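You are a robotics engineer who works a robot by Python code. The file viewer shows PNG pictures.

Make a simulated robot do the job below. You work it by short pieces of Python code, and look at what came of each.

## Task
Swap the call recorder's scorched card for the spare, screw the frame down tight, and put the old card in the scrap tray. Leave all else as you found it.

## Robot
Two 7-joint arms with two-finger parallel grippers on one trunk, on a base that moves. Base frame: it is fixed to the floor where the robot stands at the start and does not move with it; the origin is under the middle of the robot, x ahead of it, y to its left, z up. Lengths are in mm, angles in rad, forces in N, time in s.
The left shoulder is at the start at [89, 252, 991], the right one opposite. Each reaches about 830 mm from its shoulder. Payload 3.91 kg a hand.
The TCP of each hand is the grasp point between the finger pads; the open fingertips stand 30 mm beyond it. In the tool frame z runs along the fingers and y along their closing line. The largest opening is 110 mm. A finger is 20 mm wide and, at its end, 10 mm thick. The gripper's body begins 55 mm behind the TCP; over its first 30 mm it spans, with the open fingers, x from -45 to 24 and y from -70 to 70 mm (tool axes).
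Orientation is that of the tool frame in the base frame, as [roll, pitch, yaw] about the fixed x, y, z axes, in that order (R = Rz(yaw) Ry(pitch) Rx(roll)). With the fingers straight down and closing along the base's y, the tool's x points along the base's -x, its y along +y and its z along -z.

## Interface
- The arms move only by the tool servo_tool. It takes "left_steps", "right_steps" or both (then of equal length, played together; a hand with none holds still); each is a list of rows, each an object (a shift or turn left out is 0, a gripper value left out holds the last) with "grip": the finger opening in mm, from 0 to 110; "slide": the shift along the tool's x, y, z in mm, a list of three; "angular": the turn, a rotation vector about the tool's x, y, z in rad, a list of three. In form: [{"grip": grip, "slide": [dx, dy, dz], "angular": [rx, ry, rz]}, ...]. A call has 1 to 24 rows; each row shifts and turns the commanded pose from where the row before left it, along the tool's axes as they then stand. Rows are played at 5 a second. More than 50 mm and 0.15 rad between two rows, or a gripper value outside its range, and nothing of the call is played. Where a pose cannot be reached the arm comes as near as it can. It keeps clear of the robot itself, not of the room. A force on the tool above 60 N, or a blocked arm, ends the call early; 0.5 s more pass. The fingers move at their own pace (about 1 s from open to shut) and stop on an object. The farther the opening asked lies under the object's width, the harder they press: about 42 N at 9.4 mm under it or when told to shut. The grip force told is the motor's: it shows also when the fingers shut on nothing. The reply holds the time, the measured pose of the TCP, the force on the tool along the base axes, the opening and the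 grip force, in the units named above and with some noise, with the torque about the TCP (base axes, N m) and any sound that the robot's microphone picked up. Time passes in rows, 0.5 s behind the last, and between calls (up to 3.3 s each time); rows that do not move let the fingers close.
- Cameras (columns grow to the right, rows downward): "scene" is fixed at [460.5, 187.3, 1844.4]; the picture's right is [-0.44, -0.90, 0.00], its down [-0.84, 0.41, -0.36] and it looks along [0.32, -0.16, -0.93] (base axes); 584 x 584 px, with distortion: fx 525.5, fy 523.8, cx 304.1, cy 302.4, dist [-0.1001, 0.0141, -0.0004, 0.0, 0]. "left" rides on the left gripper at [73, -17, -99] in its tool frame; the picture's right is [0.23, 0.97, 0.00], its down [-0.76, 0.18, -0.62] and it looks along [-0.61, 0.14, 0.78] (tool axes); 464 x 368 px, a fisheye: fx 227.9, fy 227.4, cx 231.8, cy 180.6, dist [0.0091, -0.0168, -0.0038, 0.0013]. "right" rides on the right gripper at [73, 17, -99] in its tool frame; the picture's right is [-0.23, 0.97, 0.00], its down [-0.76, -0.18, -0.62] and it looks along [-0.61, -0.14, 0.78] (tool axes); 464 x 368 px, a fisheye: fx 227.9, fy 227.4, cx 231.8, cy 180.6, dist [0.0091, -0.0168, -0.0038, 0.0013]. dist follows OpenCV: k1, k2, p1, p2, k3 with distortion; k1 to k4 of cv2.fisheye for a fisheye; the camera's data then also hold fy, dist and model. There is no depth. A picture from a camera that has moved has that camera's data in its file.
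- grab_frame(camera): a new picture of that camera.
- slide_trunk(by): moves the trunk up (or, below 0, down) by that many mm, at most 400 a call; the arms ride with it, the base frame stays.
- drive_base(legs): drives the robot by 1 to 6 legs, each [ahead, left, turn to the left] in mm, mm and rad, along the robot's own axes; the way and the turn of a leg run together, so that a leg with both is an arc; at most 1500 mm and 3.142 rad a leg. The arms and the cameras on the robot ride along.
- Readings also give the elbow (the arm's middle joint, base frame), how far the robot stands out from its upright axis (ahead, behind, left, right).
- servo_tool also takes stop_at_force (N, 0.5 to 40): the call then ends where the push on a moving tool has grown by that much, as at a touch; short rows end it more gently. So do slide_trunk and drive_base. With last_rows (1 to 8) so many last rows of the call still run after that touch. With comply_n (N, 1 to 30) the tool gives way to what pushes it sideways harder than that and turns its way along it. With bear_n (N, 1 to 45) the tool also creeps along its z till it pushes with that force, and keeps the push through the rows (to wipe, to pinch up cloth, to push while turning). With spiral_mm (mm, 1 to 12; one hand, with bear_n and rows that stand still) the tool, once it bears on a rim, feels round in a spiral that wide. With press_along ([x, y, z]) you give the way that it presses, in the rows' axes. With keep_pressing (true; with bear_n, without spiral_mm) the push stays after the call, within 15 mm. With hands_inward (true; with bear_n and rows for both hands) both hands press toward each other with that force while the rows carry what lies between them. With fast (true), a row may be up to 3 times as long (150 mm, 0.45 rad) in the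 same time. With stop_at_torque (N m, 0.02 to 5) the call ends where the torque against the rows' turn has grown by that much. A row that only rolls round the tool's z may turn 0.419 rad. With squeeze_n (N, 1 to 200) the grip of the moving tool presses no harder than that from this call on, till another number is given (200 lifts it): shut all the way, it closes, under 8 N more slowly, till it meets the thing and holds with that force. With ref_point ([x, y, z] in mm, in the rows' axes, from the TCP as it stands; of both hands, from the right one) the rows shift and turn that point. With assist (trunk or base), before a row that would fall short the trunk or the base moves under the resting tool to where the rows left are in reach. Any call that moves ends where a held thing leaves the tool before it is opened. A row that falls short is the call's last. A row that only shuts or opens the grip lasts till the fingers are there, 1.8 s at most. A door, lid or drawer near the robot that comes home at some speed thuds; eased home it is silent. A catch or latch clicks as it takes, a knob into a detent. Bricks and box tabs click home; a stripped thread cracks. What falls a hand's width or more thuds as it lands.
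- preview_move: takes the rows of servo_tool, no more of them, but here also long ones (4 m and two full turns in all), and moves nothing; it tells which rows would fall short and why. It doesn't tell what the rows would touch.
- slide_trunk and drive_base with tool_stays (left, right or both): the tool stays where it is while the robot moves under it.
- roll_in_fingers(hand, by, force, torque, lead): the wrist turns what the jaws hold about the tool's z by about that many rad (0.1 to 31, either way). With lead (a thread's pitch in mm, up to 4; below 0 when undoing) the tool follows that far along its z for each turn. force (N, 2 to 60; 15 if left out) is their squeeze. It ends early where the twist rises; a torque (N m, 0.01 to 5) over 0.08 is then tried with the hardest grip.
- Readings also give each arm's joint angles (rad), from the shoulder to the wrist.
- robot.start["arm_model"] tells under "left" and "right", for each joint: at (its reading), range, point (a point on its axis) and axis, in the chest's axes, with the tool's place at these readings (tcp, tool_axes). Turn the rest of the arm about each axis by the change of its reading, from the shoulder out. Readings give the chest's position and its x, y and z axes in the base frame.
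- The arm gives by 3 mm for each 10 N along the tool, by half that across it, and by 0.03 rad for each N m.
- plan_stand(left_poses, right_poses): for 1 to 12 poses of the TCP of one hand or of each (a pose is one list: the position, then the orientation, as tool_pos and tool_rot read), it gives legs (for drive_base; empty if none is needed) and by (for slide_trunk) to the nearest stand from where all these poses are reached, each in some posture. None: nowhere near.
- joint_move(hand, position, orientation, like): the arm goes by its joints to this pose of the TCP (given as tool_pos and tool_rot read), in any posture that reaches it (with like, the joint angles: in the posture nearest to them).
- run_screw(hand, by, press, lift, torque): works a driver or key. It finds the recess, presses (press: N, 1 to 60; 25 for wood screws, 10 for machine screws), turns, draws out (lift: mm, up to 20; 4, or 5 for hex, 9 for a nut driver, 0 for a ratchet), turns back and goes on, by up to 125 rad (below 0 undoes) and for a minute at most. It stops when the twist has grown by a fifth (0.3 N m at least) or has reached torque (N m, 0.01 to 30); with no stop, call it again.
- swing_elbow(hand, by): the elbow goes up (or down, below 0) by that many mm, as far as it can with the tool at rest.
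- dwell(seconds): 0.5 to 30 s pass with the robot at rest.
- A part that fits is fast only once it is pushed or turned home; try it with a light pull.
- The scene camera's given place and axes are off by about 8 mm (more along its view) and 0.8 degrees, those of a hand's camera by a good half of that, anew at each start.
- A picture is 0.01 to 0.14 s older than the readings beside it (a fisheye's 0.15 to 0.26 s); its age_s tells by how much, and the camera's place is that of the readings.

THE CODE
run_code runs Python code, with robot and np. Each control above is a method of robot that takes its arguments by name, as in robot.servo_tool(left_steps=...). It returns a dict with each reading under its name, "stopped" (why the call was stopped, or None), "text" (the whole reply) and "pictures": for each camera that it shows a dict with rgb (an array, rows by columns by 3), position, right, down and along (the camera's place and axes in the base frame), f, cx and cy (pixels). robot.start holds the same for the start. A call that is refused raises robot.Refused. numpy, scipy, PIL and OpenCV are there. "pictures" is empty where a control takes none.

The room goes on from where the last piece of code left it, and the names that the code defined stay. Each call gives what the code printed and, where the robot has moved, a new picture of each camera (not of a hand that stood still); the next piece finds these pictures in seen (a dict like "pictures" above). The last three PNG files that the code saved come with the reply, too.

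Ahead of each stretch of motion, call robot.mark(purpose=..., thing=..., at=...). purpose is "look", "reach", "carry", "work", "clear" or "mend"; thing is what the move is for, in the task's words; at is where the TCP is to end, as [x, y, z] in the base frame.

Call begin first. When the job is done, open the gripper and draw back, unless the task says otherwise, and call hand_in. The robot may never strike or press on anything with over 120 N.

Request:
begin()

```text
The code runs in /workdir/runs/start0.
time_s: 0.0
left_tool_pos: [494.5, 209.9, 1111.9]
left_tool_rot: [3.141, 0.0, 3.141]
left_wrist_force: [0.6, -0.2, -0.2]
left_torque: [-0.02, -0.01, 0.01]
left_grip_width: 110.2
left_finger_force: 0.0
left_joint angles: [2.815, 0.63, -1.51, 1.485, -1.075, 2.011, -2.155]
left_elbow: [325.4, 425.9, 1158.9]
right_tool_pos: [403.8, -153.5, 1143.9]
right_tool_rot: [3.14, 0.0, -3.141]
right_wrist_force: [-0.6, -1.0, -0.1]
right_torque: [-0.02, 0.01, -0.04]
right_grip_width: 109.9
right_finger_force: 0.1
right_joint angles: [2.904, 0.574, -1.395, 1.665, -0.869, 2.011, -1.833]
right_elbow: [314.1, -407.3, 1189.2]
trunk travel left (down, up): [-250.0, 264.0]
robot x, y, heading: [-3.2, 1.3, 0.004]
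stands out: [547.0, 321.0, 494.0, 479.0]
chest position: [74.6, 0.2, 1001.9]
chest axes: [[0.8068, 0.0, -0.5908], [0.0, 1.0, 0.0], [0.5908, 0.0, 0.8068]]
at 0 s; pictures: scene, right, left
```

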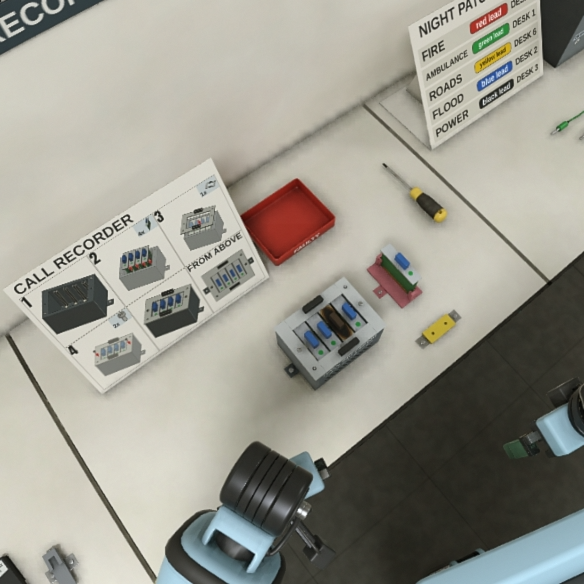

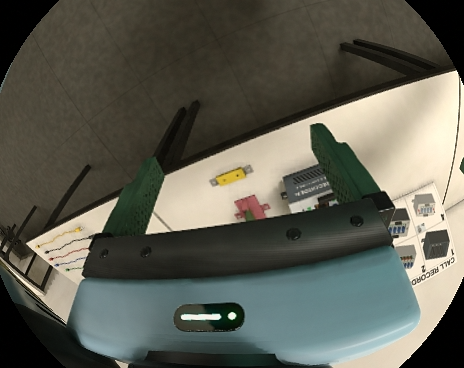

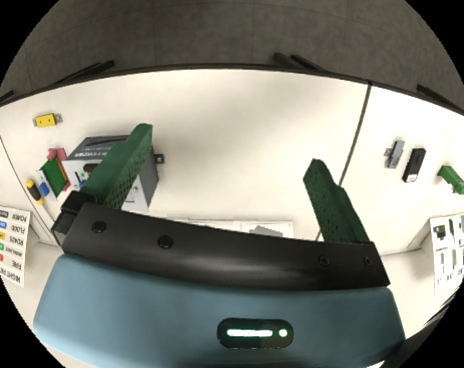

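```python
import cv2, os
from PIL import Image
print(robot.start.keys())
for k,v in robot.start['pictures'].items():
    print(k,{a:b for a,b in v.items() if a!='rgb'})
print(robot.start['arm_model'])
def crop(img,x0,y0,x1,y1,s,name):
    im=Image.fromarray(img[y0:y1,x0:x1]).resize((int((x1-x0)*s),int((y1-y0)*s)),Image.LANCZOS); im.save(name)
sc=robot.start['pictures']['scene']['rgb']
crop(sc,0,150,280,400,4,'a.png')
crop(sc,260,230,480,400,5,'b.png')
crop(sc,230,140,470,290,4,'c.png')
```

```text
dict_keys(['stopped', 'text', 'time_s', 'left_tool_pos', 'left_tool_rot', 'left_wrist_force', 'left_torque', 'left_grip_width', 'left_finger_force', 'left_joint angles', 'left_elbow', 'right_tool_pos', 'right_tool_rot', 'right_wrist_force', 'right_torque', 'right_grip_width', 'right_finger_force', 'right_joint angles', 'right_elbow', 'trunk travel left (down, up)', 'robot x, y, heading', 'stands out', 'chest position', 'chest axes', 'pictures', 'arm_model'])
scene {'position': array([ 460.5,  187.3, 1844.4]), 'right': array([-0.4439, -0.8961,  0.    ]), 'down': array([-0.8371,  0.4147, -0.3569]), 'along': array([ 0.3198, -0.1584, -0.9342]), 'f': 525.5, 'cx': 304.1, 'cy': 302.4, 'fy': 523.8, 'dist': array([-0.1001,  0.0141, -0.0004,  0.    ,  0.    ]), 'model': 'radial', 'age_s': 0.102}
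right {'position': array([ 330.6, -136.5, 1242.9]), 'right': array([0.2271, 0.9738, 0.0021]), 'down': array([ 0.7612, -0.1789,  0.6233]), 'along': array([ 0.6074, -0.14  , -0.782 ]), 'f': 227.9, 'cx': 231.8, 'cy': 180.6, 'fy': 227.4, 'dist': array([ 0.0091, -0.0168, -0.0038,  0.0013]), 'model': 'fisheye', 'age_s': 0.2}
left {'position': array([ 421.1,  194.6, 1209.6]), 'right': array([-2.295e-01,  9.733e-01, -8.000e-04]), 'down': array([0.7607, 0.1799, 0.6237]), 'along': array([ 0.6072,  0.1426, -0.7816]), 'f': 227.9, 'cx': 231.8, 'cy': 180.6, 'fy': 227.4, 'dist': array([ 0.0091, -0.0168, -0.0038,  0.0013]), 'model': 'fisheye', 'age_s': 0.249}
{'left': {'at': [2.81557, 0.62954, -1.51023, 1.48597, -1.0753, 2.00992, -2.15618], 'range': [[-1.15192, 2.96706], [-0.40143, 2.56563], [-2.56563, 2.56563], [0.03491, 2.51327], [-2.86234, 2.86234], [-2.00713, 2.00713], [-3.00197, 3.00197]], 'point': [[20.0, 182.0, 0.0], [20.0, 252.0, 0.0], [45.8, 310.8, 76.4], [110.1, 423.8, 272.1], [132.5, 369.3, 356.3], [164.3, 211.8, 489.8], [196.8, 211.8, 445.5]], 'axis': [[0.0, -1.0, 0.0], [-0.9473, 0.0, 0.3203], [-0.2589, -0.5888, -0.7657], [0.957, -0.0489, -0.2859], [-0.1524, 0.754, -0.639], [0.6722, 0.553, 0.4922], [-0.591, 0.0003, 0.8067]], 'slides': [False, False, False, False, False, False, False], 'tcp': [276.6, 211.7, 336.6], 'tool_axes': [[-0.8067, -0.0006, -0.591], [-0.0003, 1.0, -0.0006], [0.591, -0.0003, -0.8067]]}, 'right': {'at': [2.90388, 0.57421, -1.39522, 1.66487, -0.86882, 2.00992, -1.83294], 'range': [[-1.15192, 2.96706], [-0.40143, 2.56563], [-2.56563, 2.56563], [0.03491, 2.51327], [-2.86234, 2.86234], [-2.00713, 2.00713], [-3.00197, 3.00197]], 'point': [[20.0, -182.0, 0.0], [20.0, -252.0, 0.0], [39.7, -306.2, 81.5], [84.5, -408.0, 288.4], [84.2, -335.9, 361.7], [71.2, -153.3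, 462.3], [103.7, -153.3, 417.9]], 'axis': [[0.0, -1.0, 0.0], [0.9719, 0.0, -0.2356], [0.1978, -0.5432, 0.816], [-0.9793, -0.1467, 0.1397], [-0.0622, 0.8741, 0.4817], [-0.7796, 0.2589, -0.5703], [0.5905, 0.0004, -0.807]], 'slides': [False, False, False, False, False, False, False], 'tcp': [183.4, -153.3, 309.0], 'tool_axes': [[-0.807, -0.0003, -0.5905], [-0.0005, 1.0, 0.0001], [0.5905, 0.0004, -0.807]]}}
at 0 s; pictures: a.png, b.png, c.png
```

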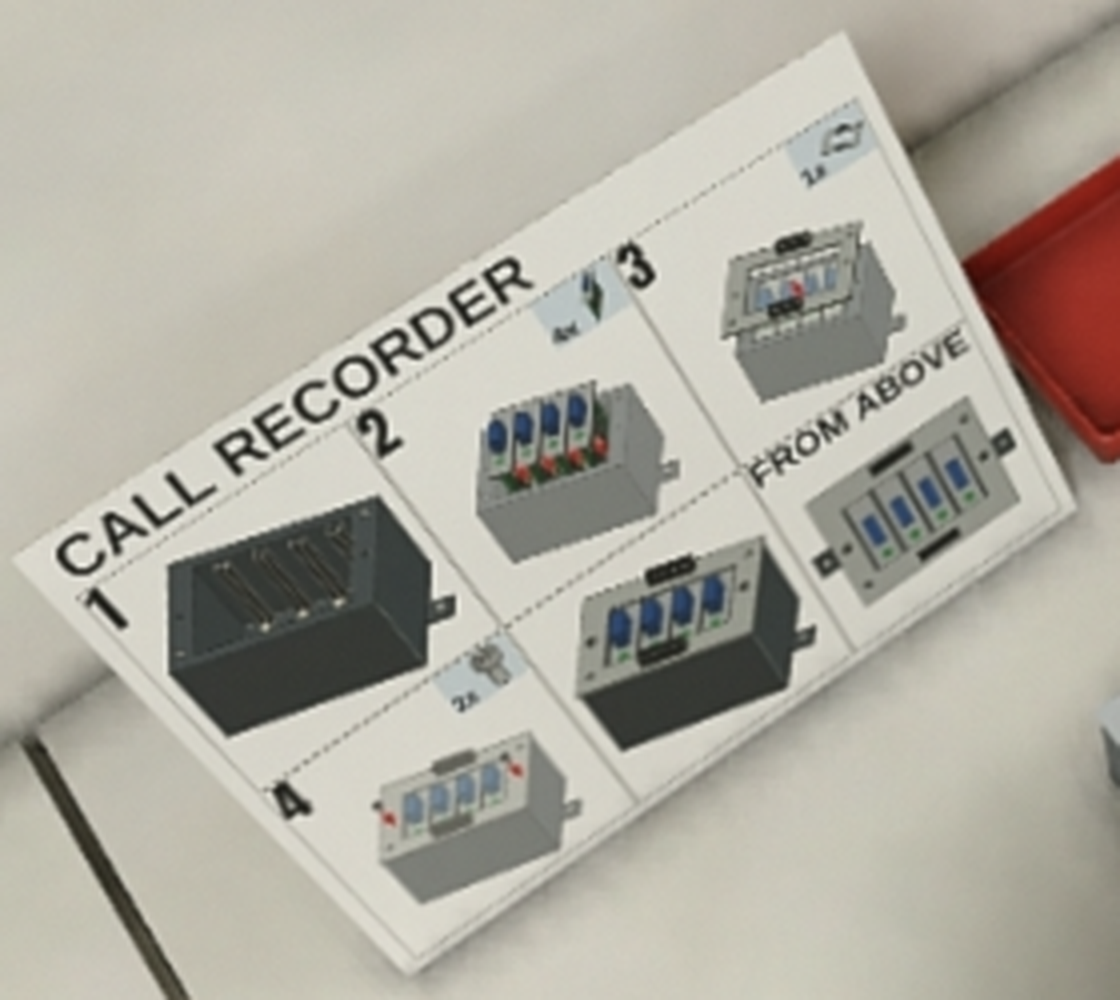

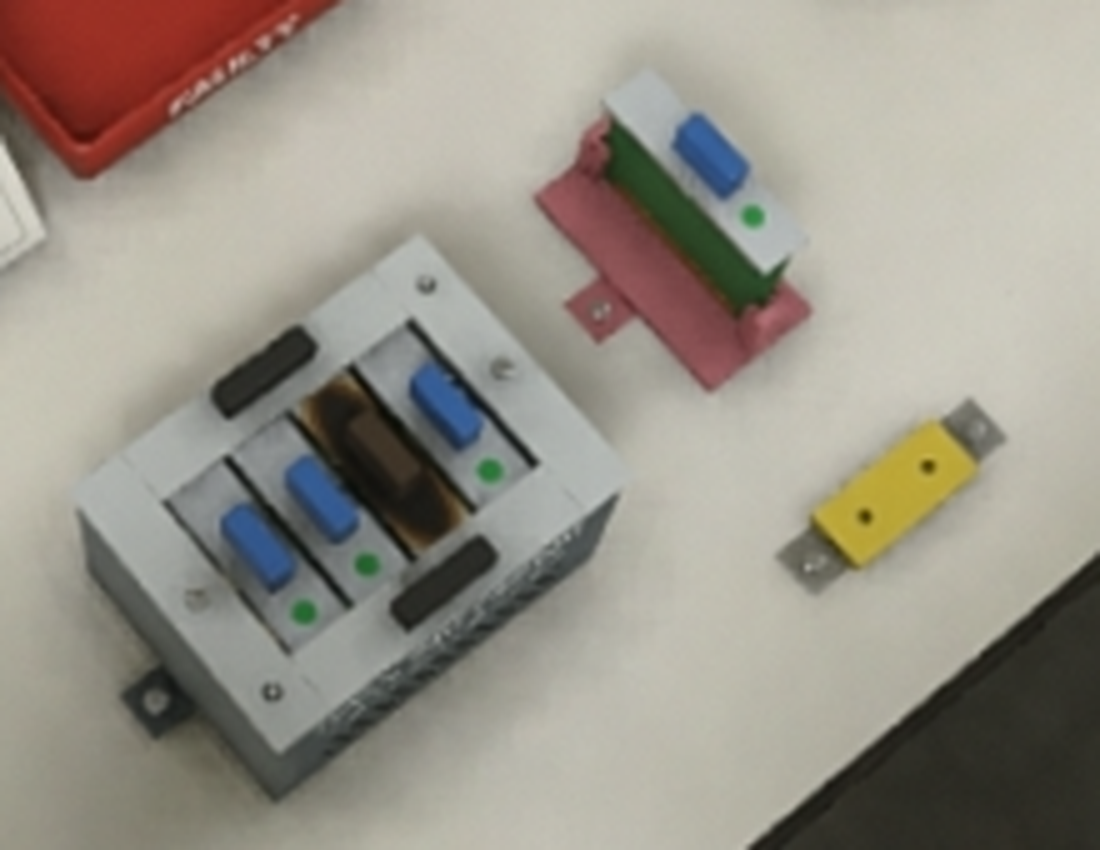

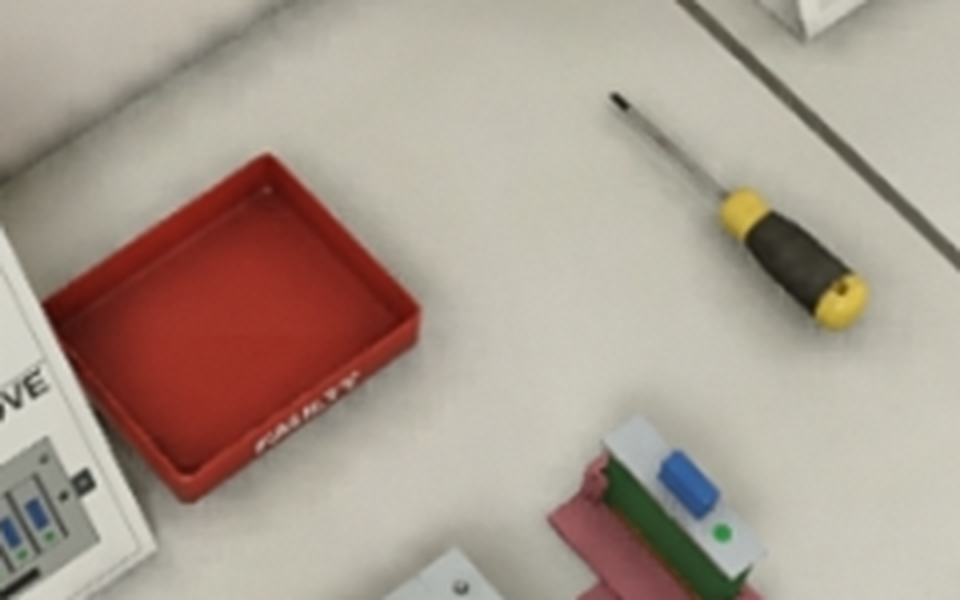

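```python
from scipy.spatial.transform import Rotation as Rot
from scipy.optimize import least_squares
def KD(c):
    return np.array([[c['f'],0,c['cx']],[0,c['fy'],c['cy']],[0,0,1.]]),np.array(c['dist'],float)
def camR(c):
    M=np.array([c['right'],c['down'],c['along']]).T
    u,s,vt=np.linalg.svd(M); return u@vt
def ray(c,uv):
    K,D=KD(c); p=np.array([[uv]],float)
    if c['model']=='fisheye':
        x=(uv[0]-c['cx'])/c['f']; y=(uv[1]-c['cy'])/c['fy']; td=np.hypot(x,y); t=td
        for i in range(20):
            t=td/(1+D[0]*t**2+D[1]*t**4+D[2]*t**6+D[3]*t**8)
        d=np.array([np.sin(t)*x/max(td,1e-9),np.sin(t)*y/max(td,1e-9),np.cos(t)])
    else:
        n=cv2.undistortPointsIter(p,K,D,None,None,(cv2.TERM_CRITERIA_COUNT|cv2.TERM_CRITERIA_EPS,50,1e-9))[0,0]
        d=np.array([n[0],n[1],1.]); d/=np.linalg.norm(d)
    return np.array(c['position'],float),camR(c)@d
def proj(c,P):
    K,D=KD(c); q=camR(c).T@(np.array(P,float)-c['position'])
    if c['model']=='fisheye':
        r=np.hypot(q[0],q[1]); t=np.arctan2(r,q[2]); td=t*(1+D[0]*t**2+D[1]*t**4+D[2]*t**6+D[3]*t**8)
        return np.array([c['cx']+c['f']*td*q[0]/r,c['cy']+c['fy']*td*q[1]/r])
    return cv2.projectPoints(q[None],np.zeros(3),np.zeros(3),K,D)[0].ravel()
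def onz(c,uv,z):
    o,d=ray(c,uv); return o+d*(z-o[2])/d[2]
def tri(*obs):
    A=np.zeros((3,3));b=np.zeros(3)
    for c,uv in obs:
        o,d=ray(c,uv); M=np.eye(3)-np.outer(d,d); A+=M; b+=M@o
    P=np.linalg.solve(A,b)
    return P,[np.round(proj(c,P)-uv,1) for c,uv in obs]
np.set_printoptions(precision=2,suppress=True,linewidth=150)
from PIL import ImageDraw
def gcrop(img,x0,y0,x1,y1,s,name,step=10,pts=None):
    im=Image.fromarray(img[y0:y1,x0:x1]).resize((int((x1-x0)*s),int((y1-y0)*s)),Image.BICUBIC)
    d=ImageDraw.Draw(im)
    for x in range((x0//step+1)*step,x1,step):
        X=(x-x0+.5)*s; d.line([X,0,X,8],fill=(255,0,255)); d.text((X+2,8),str(x),fill=(255,0,255))
    for y in range((y0//step+1)*step,y1,step):
        Y=(y-y0+.5)*s; d.line([0,Y,8,Y],fill=(255,0,255)); d.text((10,Y-5),str(y),fill=(255,0,255))
    if pts is not None:
        for p in pts:
            X=(p[0]-x0+.5)*s;Y=(p[1]-y0+.5)*s; d.line([X-5,Y,X+5,Y],fill=(255,0,0)); d.line([X,Y-5,X,Y+5],fill=(255,0,0))
    im.save(name)
S0=robot.start['pictures']
gcrop(S0['right']['rgb'],195,150,355,230,7,'a.png')
gcrop(S0['left']['rgb'],10,100,180,220,7,'b.png')
gcrop(S0['scene']['rgb'],265,235,475,400,5,'c.png')
```

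```text
at 0 s; pictures: a.png, b.png, c.png
```

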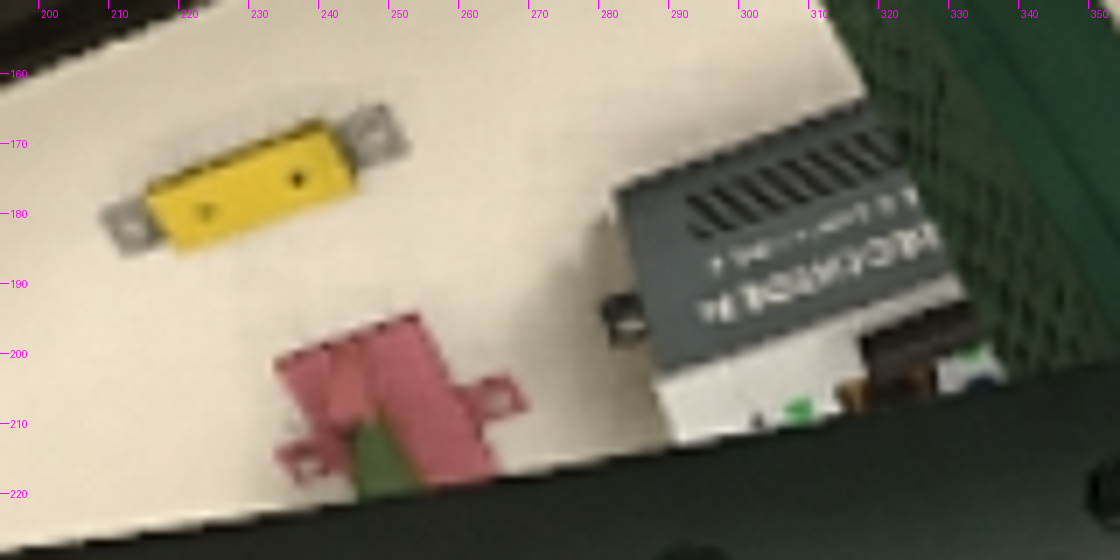

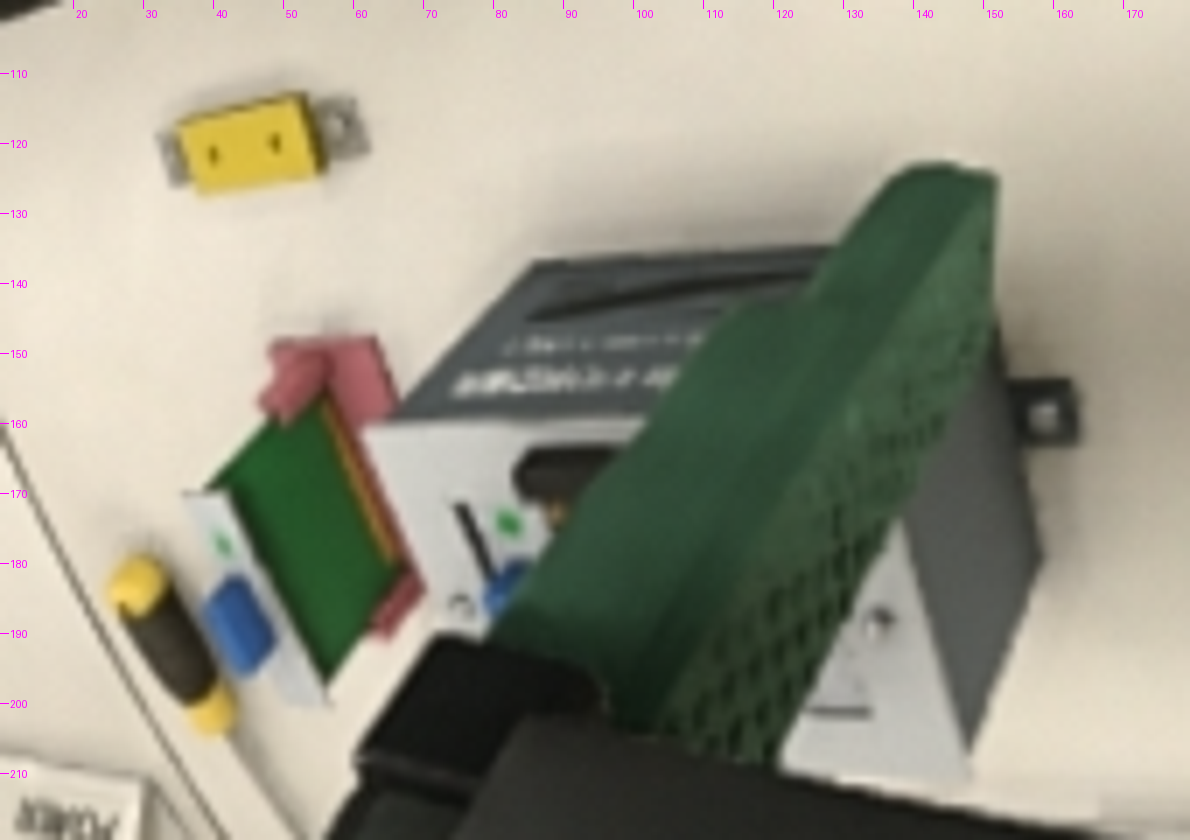

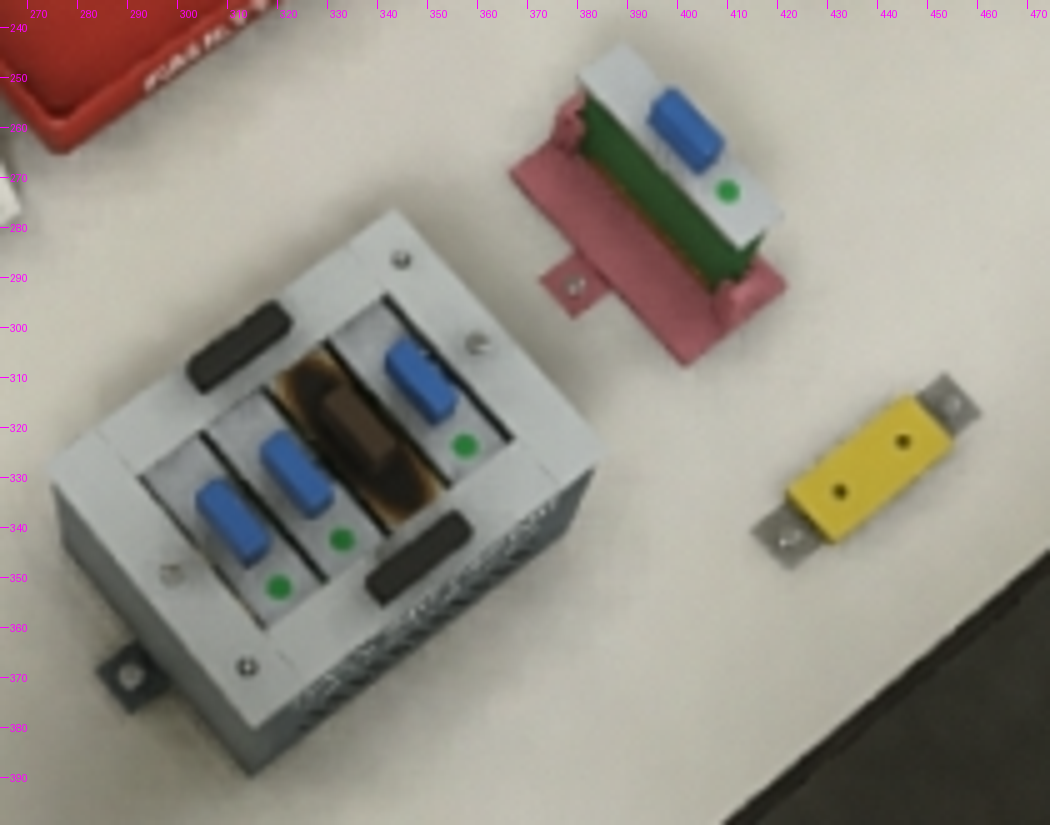

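```python
sC,rC,lC=S0['scene'],S0['right'],S0['left']
F={
'holeL':[(sC,(432.5,332.8)),(rC,(237,175)),(lC,(49,120))],
'holeR':[(sC,(445,322.8)),(rC,(224,179.6)),(lC,(40,121.6))],
'tabL':[(sC,(422,342.3)),(rC,(248.3,168.5)),(lC,(58,117.5))],
'tabR':[(sC,(455,315.3)),(rC,(213,182))],
'pinktab':[(sC,(379.6,292)),(rC,(265,206.3))],
'pinkcorner':[(sC,(402,307.7)),(rC,(254,194.5)),(lC,(63,147.5))],
'boxtabL':[(sC,(290.6,369.7)),(lC,(158.6,158.6))],
'led4':[(sC,(357.5,323.6)),(rC,(308.6,208.3)),(lC,(82.2,174.4))],
'ledspare':[(sC,(410,272.8)),(lC,(41.3,177.2))],
'frameFR':[(sC,(385.5,324.5)),(rC,(288,204.5)),(lC,(61,160.5))],
'frameBL':[(sC,(274.3,328.5)),(lC,(148,210.5))],
'screwL':[(sC,(299,349)),(lC,(135,188.3))],
'screwR':[(sC,(360,303.2)),(lC,(75.3,186))],
'drvbutt':[(sC,(440,215.3)),(lC,(29,183))],
}
for k,v in F.items(): print(k,*tri(*v))
```

```text
holeL [ 644.14 -193.05  815.62] [array([-3. , -3.6]), array([ 1.3, -1.9]), array([-2.4, -2.3])]
holeR [ 650.68 -226.81  816.37] [array([-3.3, -3.2]), array([ 1. , -1.5]), array([-2.3, -2.3])]
tabL [ 636.87 -164.61  810.36] [array([-3. , -3.4]), array([ 1.3, -1.4]), array([-2.2, -2.7])]
tabR [ 644.17 -252.45  830.52] [array([ 0.5, -0.5]), array([ 0.5, -0.4])]
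pinktab [ 764.   -143.65  817.39] [array([ 1. , -1.3]), array([ 1. , -0.9])]
pinkcorner [ 720.26 -165.15  810.33] [array([-2.8, -2.7]), array([ 1.2, -1.3]), array([-2.4, -2.1])]
boxtabL [691.43 104.07 833.36] [array([-0.7,  0.1]), array([-0.6, -0.3])]
led4 [706.75 -44.45 902.91] [array([-1.5, -3.4]), array([ 2.1, -1.5]), array([-2.2, -2.4])]
ledspare [ 753.66 -185.64  894.17] [array([-3.3, -1. ]), array([-1.9, -1.8])]
frameFR [680.44 -91.   905.23] [array([-1.2, -3.3]), array([ 2. , -1.4]), array([-1.8, -2.3])]
frameBL [755.85 104.92 918.87] [array([-1.1,  0.2]), array([-1. , -0.4])]
screwL [699.59  82.11 922.5 ] [array([-1.4,  0.1]), array([-1.3, -0.6])]
screwR [733.02 -60.17 915.52] [array([-2.7, -0.4]), array([-1.9, -1.4])]
drvbutt [ 868.82 -346.51  822.93] [array([-3.6, -1.1]), array([-1.7, -1.7])]
at 0 s; pictures: none, as the robot has not moved
```

```python
gcrop(S0['scene']['rgb'],230,140,470,290,5,'a.png')
ZT=818
for n,uv,z in [('edge1',(410,402),ZT),('edge2',(550,283),ZT),('edge3',(335,466),ZT),('tip',(383.5,163.5),ZT+5),('collar',(411.5,188.5),ZT+12),('butt',(445,220),ZT+15),
  ('tray1',(296.5,178),ZT+30),('tray2',(334.5,217),ZT+30),('tray3',(277,262),ZT+30),('sheetBR',(269,277),ZT),('sheetBL',(104,393),ZT),('wall',(230,186),ZT),('wall2',(364,103),ZT),('nightBL',(431,150),ZT),
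  ('fr1',(343,276),908),('fr2',(385.5,324.5),908),('fr3',(315.3,380),908),('fr4',(274.3,328.5),908),('scrL',(299,349),911),('scrR',(360,303.2),911),('ribB',(312,304),922),('ribF',(348.5,346),922),('burnt',(336,320),922),('spare',(402,260),905),('hL',(432.5,332.8),830),('hR',(445,322.8),830)]:
    print(n,onz(sC,uv,z))
for uv in [(181,108),(198,102),(343,46),(358,42)]: print('leg',onz(rC,uv,0))
for uv in [(113,62),(277,56),(293,55)]: print('legL',onz(lC,uv,0))
```

```text
edge1 [531.31 -79.83 818.  ]
edge2 [ 615.43 -484.88  818.  ]
edge3 [489.11 108.12 818.  ]
tip [1040.33 -307.18  823.  ]
collar [ 948.65 -327.22  830.  ]
butt [ 843.79 -350.79  833.  ]
tray1 [1078.01  -99.54  848.  ]
tray2 [ 950.73 -129.19  848.  ]
tray3 [908.15  28.86 848.  ]
sheetBR [897.19  54.49 818.  ]
sheetBL [815.06 457.08 818.  ]
wall [1145.4    38.38  818.  ]
wall2 [1223.75 -357.38  818.  ]
nightBL [1027.73 -432.2   818.  ]
fr1 [796.9  -63.83 908.  ]
fr2 [673.01 -88.93 908.  ]
fr3 [636.93  77.3  908.  ]
fr4 [758.79 101.84 908.  ]
scrL [701.66  78.32 911.  ]
scrR [731.36 -65.55 911.  ]
ribB [766.8   19.03 922.  ]
ribF [663.8   -3.76 922.  ]
burnt [718.54  -6.59 922.  ]
spare [ 776.81 -186.03  905.  ]
hL [ 632.27 -189.27  830.  ]
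hR [ 639.18 -223.71  830.  ]
leg [ 704.33 -522.89    0.  ]
leg [ 695.57 -415.86    0.  ]
leg [509.96 453.94   0.  ]
leg [488.16 555.83  -0.  ]
legL [ 692.9  -417.83    0.  ]
legL [509.13 452.79   0.  ]
legL [477.31 532.07   0.  ]
at 0 s; pictures: a.png
```

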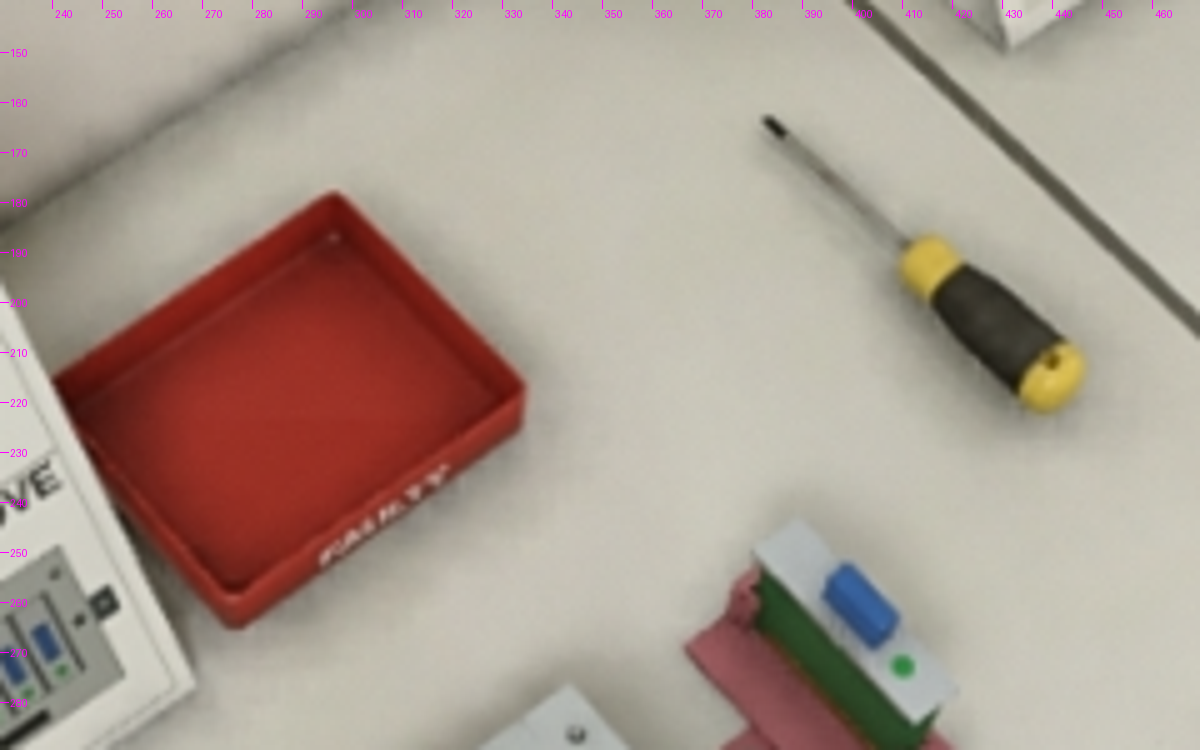

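```python
psi=0.21
def Rdown(yaw): return Rot.from_euler('xyz',[np.pi,0,np.pi+yaw]).as_matrix()
def rpy(R): return Rot.from_matrix(R).as_euler('xyz')
def pose(p,R): return [float(x) for x in p]+[float(x) for x in rpy(R)]
Rd=Rdown(psi)
rp=[pose(p,Rd) for p in [(938,-329,840),(938,-329,950),(700,80,935),(731,-65,935),(640,-210,860),(777,-186,1020),(720,-7,1030),(980,-40,920)]]
lp=[pose(p,Rd) for p in [(700,80,1070),(731,-65,1070),(731,-65,1120)]]
r=robot.plan_stand(left_poses=lp,right_poses=rp); print(r)
r=robot.plan_stand(left_poses=lp,right_poses=rp[:-1]); print(r)
```

```text
{'stopped': None, 'text': 'legs: [[375.0, 0.0, 0.0]]\nby: 200.0', 'legs': [[375.0, 0.0, 0.0]], 'by': 200.0, 'pictures': {}}
{'stopped': None, 'text': 'legs: [[300.0, -150.0, 0.0], [0.0, 0.0, 0.262]]\nby: 100.0', 'legs': [[300.0, -150.0, 0.0], [0.0, 0.0, 0.262]], 'by': 100.0, 'pictures': {}}
at 0 s; pictures: scene
```

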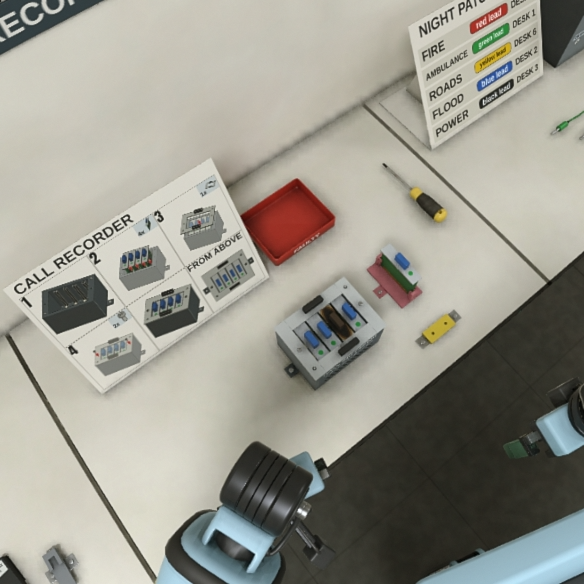

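```python
AM=robot.start['arm_model']
def fk(h,q,full=False):
    m=AM[h]; R=np.eye(3); t=np.zeros(3); pts=[]
    for i in range(7):
        a=np.array(m['axis'][i],float); a/=np.linalg.norm(a); p=np.array(m['point'][i],float)
        pts.append(R@p+t)
        Ri=Rot.from_rotvec(a*(q[i]-m['at'][i])).as_matrix()
        t=R@(p-Ri@p)+t; R=R@Ri
    P=R@np.array(m['tcp'])+t; RR=R@np.array(m['tool_axes']).T
    return (P,RR,pts) if full else (P,RR)
def chest_of(r): return np.array(r['chest position']),np.array(r['chest axes']).T
cp,cR=chest_of(robot.start)
for h in ['left','right']:
    P,RR=fk(h,robot.start[h+'_joint angles']); print(cp+cR@P,rpy(cR@RR))
def ik(h,P,R,cp,cR,q0,w=0.02):
    Pc=cR.T@(np.array(P,float)-cp); Rc=cR.T@R; rg=np.array(AM[h]['range']); mid=rg.mean(1); hw=(rg[:,1]-rg[:,0])/2
    def f(q):
        p,r=fk(h,q); return np.r_[(p-Pc)/100,Rot.from_matrix(Rc.T@r).as_rotvec()*2,w*((q-mid)/hw)**3]
    s=least_squares(f,np.clip(q0,rg[:,0]+1e-3,rg[:,1]-1e-3),bounds=(rg[:,0],rg[:,1]))
    return s.x,np.linalg.norm(s.fun[:6])*100,np.min(np.minimum(s.x-rg[:,0],rg[:,1]-s.x))
def Rz(a): return Rot.from_euler('z',a).as_matrix()
for bx,by_,up,pit in [(280,-120,150,0.5),(280,-120,220,0.4)]:
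    cp=np.array([bx,by_,0])+Rz(psi)@np.array([60,0,1002+up]); cR=Rz(psi)@Rot.from_euler('y',pit).as_matrix()
    print('stand',bx,by_,up)
    for h,ps in [('right',rp[:-1]),('left',lp)]:
        for p in ps:
            q,e,m=ik(h,p[:3],Rd,cp,cR,np.array(robot.start[h+'_joint angles']))
            print(h,p[:3],q,round(e,1),round(m,2))
fr=[robot.grab_frame(camera='scene')['pictures']['scene']['rgb'].astype(float) for i in range(10)]
sc_avg=np.mean(fr,0).astype(np.uint8)
gcrop(sc_avg,265,265,395,395,8,'a.png')
gcrop(sc_avg,130,165,270,345,7,'b.png')
```

```text
[ 496.69  212.31 1110.01] [-3.14 -0.   -3.14]
[ 405.01 -153.21 1142.9 ] [-3.14 -0.   -3.14]
stand 280 -120 150
right [938.0, -329.0, 840.0] [ 1.9   0.8  -1.64  1.32 -1.64  1.36 -2.6 ] 0.0 0.4
right [938.0, -329.0, 950.0] [ 2.11  0.83 -1.65  1.39 -1.53  1.53 -2.59] 0.0 0.42
right [700.0, 80.0, 935.0] [ 2.14 -0.08 -1.7   1.44 -1.49  1.45 -1.62] 0.0 0.32
right [731.0, -65.0, 935.0] [ 2.16  0.36 -1.72  1.86 -1.53  1.43 -1.65] 0.0 0.58
right [640.0, -210.0, 860.0] [ 1.92  0.79 -1.78  2.41 -1.88  1.44 -1.49] 0.0 0.1
right [777.0, -186.0, 1020.0] [ 2.3   0.72 -1.64  1.95 -1.38  1.58 -1.91] 0.0 0.43
right [720.0, -7.0, 1030.0] [ 2.34  0.19 -1.64  1.69 -1.31  1.52 -1.66] 0.0 0.49
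left [700.0, 80.0, 1070.0] [ 2.4   0.56 -1.6   1.91 -1.26  1.61 -1.78] 0.0 0.39
left [731.0, -65.0, 1070.0] [ 2.41  0.12 -1.61  1.6  -1.24  1.57 -1.67] 0.0 0.44
left [731.0, -65.0, 1120.0] [ 2.49  0.11 -1.57  1.53 -1.16  1.64 -1.71] 0.0 0.37
stand 280 -120 220
right [938.0, -329.0, 840.0] [ 1.67  0.74 -1.64  1.21 -1.69  1.24 -2.64] 0.0 0.36
right [938.0, -329.0, 950.0] [ 1.88  0.82 -1.66  1.37 -1.6   1.41 -2.59] 0.0 0.41
right [700.0, 80.0, 935.0] [ 1.88 -0.09 -1.74  1.41 -1.63  1.4  -1.63] 0.0 0.31
right [731.0, -65.0, 935.0] [ 1.92  0.34 -1.79  1.83 -1.67  1.36 -1.64] 0.0 0.65
right [640.0, -210.0, 860.0] [ 1.61  0.77 -1.81  2.3  -2.09  1.4  -1.54] 0.0 0.21
right [777.0, -186.0, 1020.0] [ 2.08  0.72 -1.71  1.98 -1.53  1.47 -1.89] 0.0 0.53
right [720.0, -7.0, 1030.0] [ 2.12  0.18 -1.72  1.72 -1.44  1.43 -1.62] 0.0 0.58
left [700.0, 80.0, 1070.0] [ 2.2   0.56 -1.69  1.97 -1.39  1.5  -1.75] 0.0 0.51
left [731.0, -65.0, 1070.0] [ 2.2   0.12 -1.69  1.66 -1.35  1.46 -1.63] 0.0 0.53
left [731.0, -65.0, 1120.0] [ 2.29  0.12 -1.65  1.62 -1.25  1.51 -1.66] 0.0 0.49
at 0 s; pictures: a.png, b.png
```

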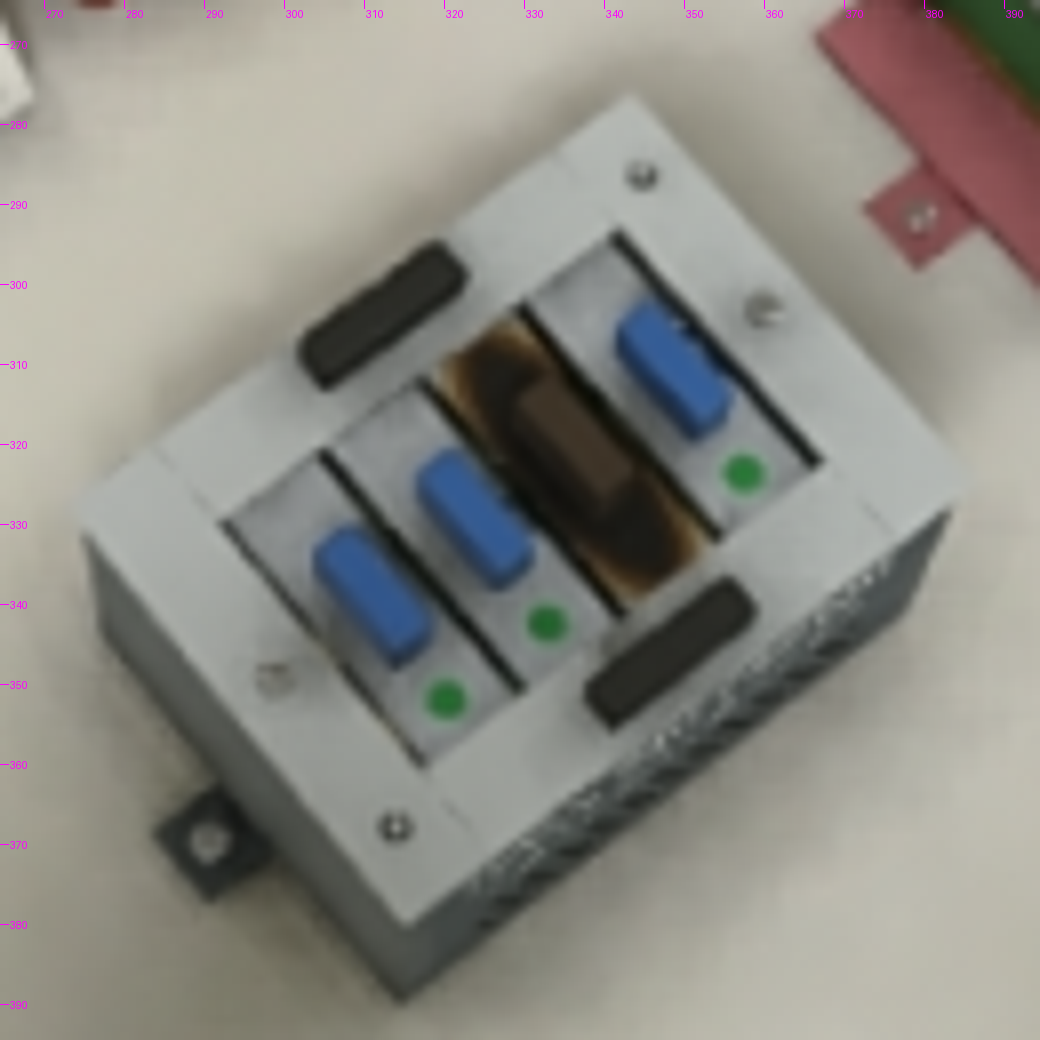

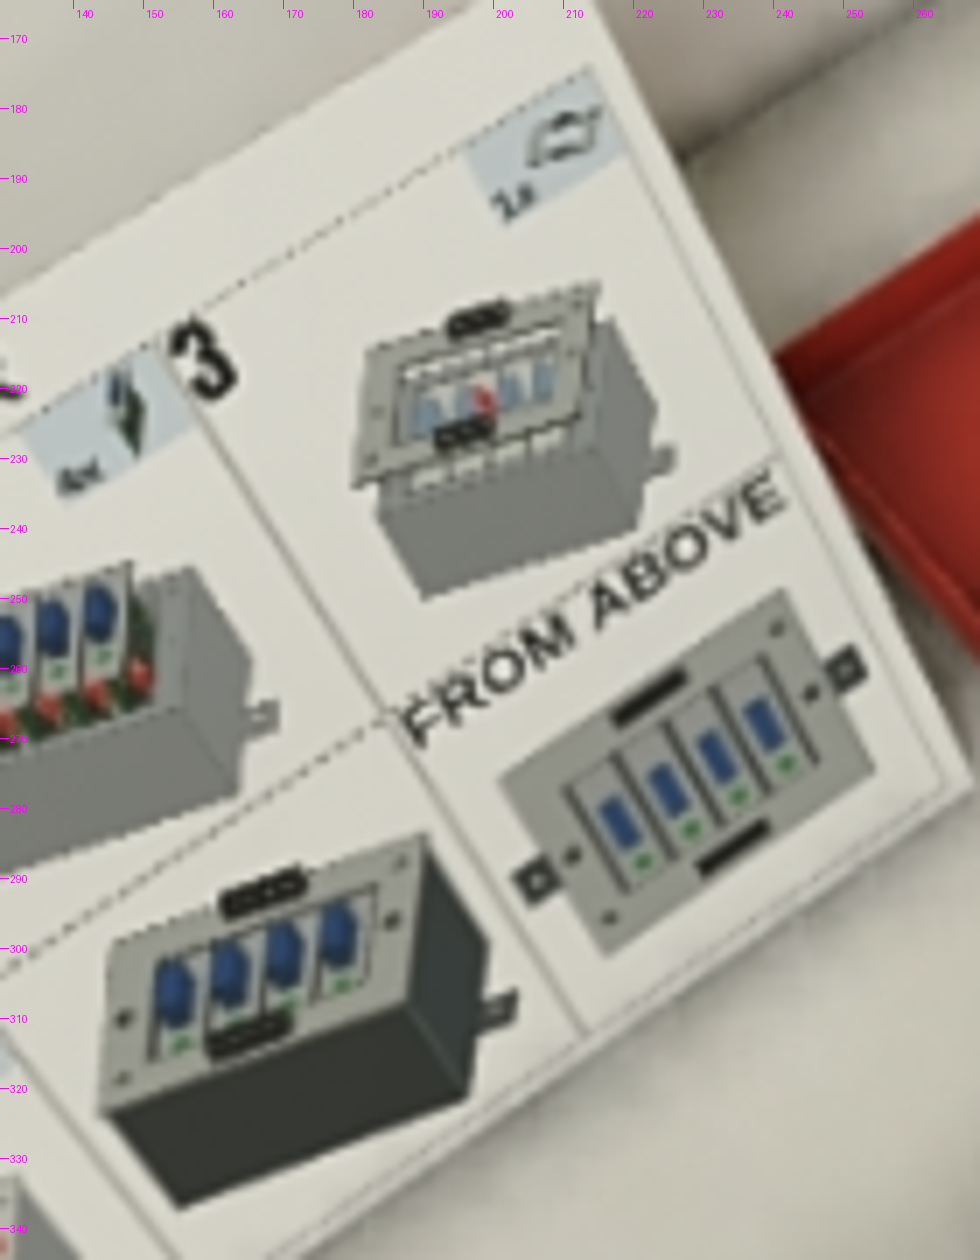

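```python
LOG=[]
last={}
def upd(r,show=True):
    global last
    last={**last,**{k:v for k,v in r.items() if k not in('pictures',)}}
    LOG.append(r)
    if show: print(r['text'])
    return r
upd(robot.start,False)
robot.mark(purpose='reach',thing='screwdriver',at=[690,-185,1314])
r=upd(robot.slide_trunk(by=170))
r=upd(robot.drive_base(legs=[[255,-130,0.206]]))
```

```text
time_s: 2.6
left_tool_pos: [496.0, 213.4, 1280.4]
left_tool_rot: [-3.141, -0.003, -3.14]
left_wrist_force: [-0.1, 0.1, -0.8]
left_torque: [-0.03, 0.0, 0.01]
left_grip_width: 110.2
left_finger_force: 0.0
left_joint angles: [2.616, 0.564, -1.552, 1.335, -1.115, 2.012, -2.26]
left_elbow: [299.8, 403.5, 1325.1]
right_tool_pos: [403.9, -153.6, 1313.7]
right_tool_rot: [3.139, -0.002, -3.141]
right_wrist_force: [0.0, -0.4, 0.3]
right_torque: [0.0, -0.01, -0.02]
right_grip_width: 109.9
right_finger_force: 0.0
right_joint angles: [2.712, 0.539, -1.456, 1.553, -0.915, 2.012, -1.936]
right_elbow: [286.3, -395.3, 1357.3]
trunk travel left (down, up): [-420.0, 94.0]
robot x, y, heading: [-3.1, 1.3, 0.004]
stands out: [549.0, 283.0, 473.0, 467.0]
chest position: [40.8, -0.7, 1164.4]
chest axes: [[0.9072, 0.0, -0.4208], [0.0, 1.0, 0.0], [0.4208, 0.0, 0.9072]]
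time_s: 5.0
left_tool_pos: [708.7, 206.4, 1282.0]
left_tool_rot: [-3.141, -0.001, -2.936]
left_wrist_force: [0.4, 0.0, 0.0]
left_torque: [0.0, -0.02, -0.02]
left_grip_width: 110.2
left_finger_force: 0.1
left_joint angles: [2.616, 0.564, -1.552, 1.335, -1.115, 2.014, -2.26]
left_elbow: [475.5, 355.8, 1328.9]
right_tool_pos: [693.4, -170.8, 1312.8]
right_tool_rot: [3.139, -0.001, -2.936]
right_wrist_force: [0.4, 0.9, -0.1]
right_torque: [0.0, 0.03, -0.02]
right_grip_width: 109.9
right_finger_force: 0.1
right_joint angles: [2.714, 0.536, -1.454, 1.55, -0.915, 2.014, -1.937]
right_elbow: [627.3, -432.0, 1354.6]
trunk travel left (down, up): [-418.0, 96.0]
robot x, y, heading: [263.5, -105.1, 0.206]
stands out: [549.0, 283.0, 473.0, 467.0]
chest position: [305.5, -94.3, 1164.8]
chest axes: [[0.888, 0.185, -0.4211], [-0.2039, 0.979, 0.0002], [0.4122, 0.0857, 0.907]]
at 5 s; pictures: scene, right, left
```

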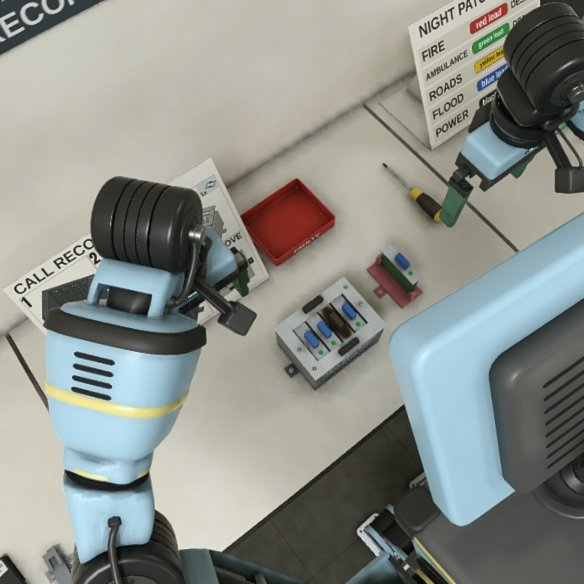

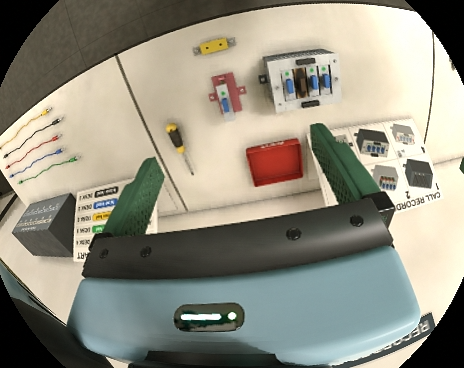

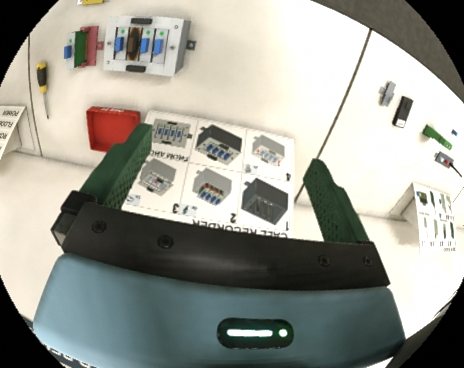

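```python
V={'s0':dict(S0['scene'],rgb=sc_avg,cam='scene'),'r0':dict(S0['right'],cam='right'),'l0':dict(S0['left'],cam='left')}
def snap(cam,name,n=6):
    ps=[robot.grab_frame(camera=cam)['pictures'][cam] for i in range(n)]
    c=dict(ps[0]); c['rgb']=np.mean([p['rgb'].astype(float) for p in ps],0).round().astype(np.uint8)
    for k in ['position','right','down','along']: c[k]=np.mean([p[k] for p in ps],0)
    c['cam']=cam; c['sd']=np.std([p['position'] for p in ps],0); V[name]=c; return c
c=snap('right','r1'); print(c['position'],c['sd'])
c=snap('left','l1'); print(c['position'],c['sd'])
gcrop(V['r1']['rgb'],155,25,355,195,6,'a.png')
gcrop(V['l1']['rgb'],25,0,205,160,6,'b.png')
gcrop(V['l1']['rgb'],120,100,305,245,6,'c.png')
```

```text
[ 617.6 -169.6 1411.8] [0. 0. 0.]
[ 641.4  173.1 1378.9] [0. 0. 0.]
at 5 s; pictures: a.png, b.png, c.png
```

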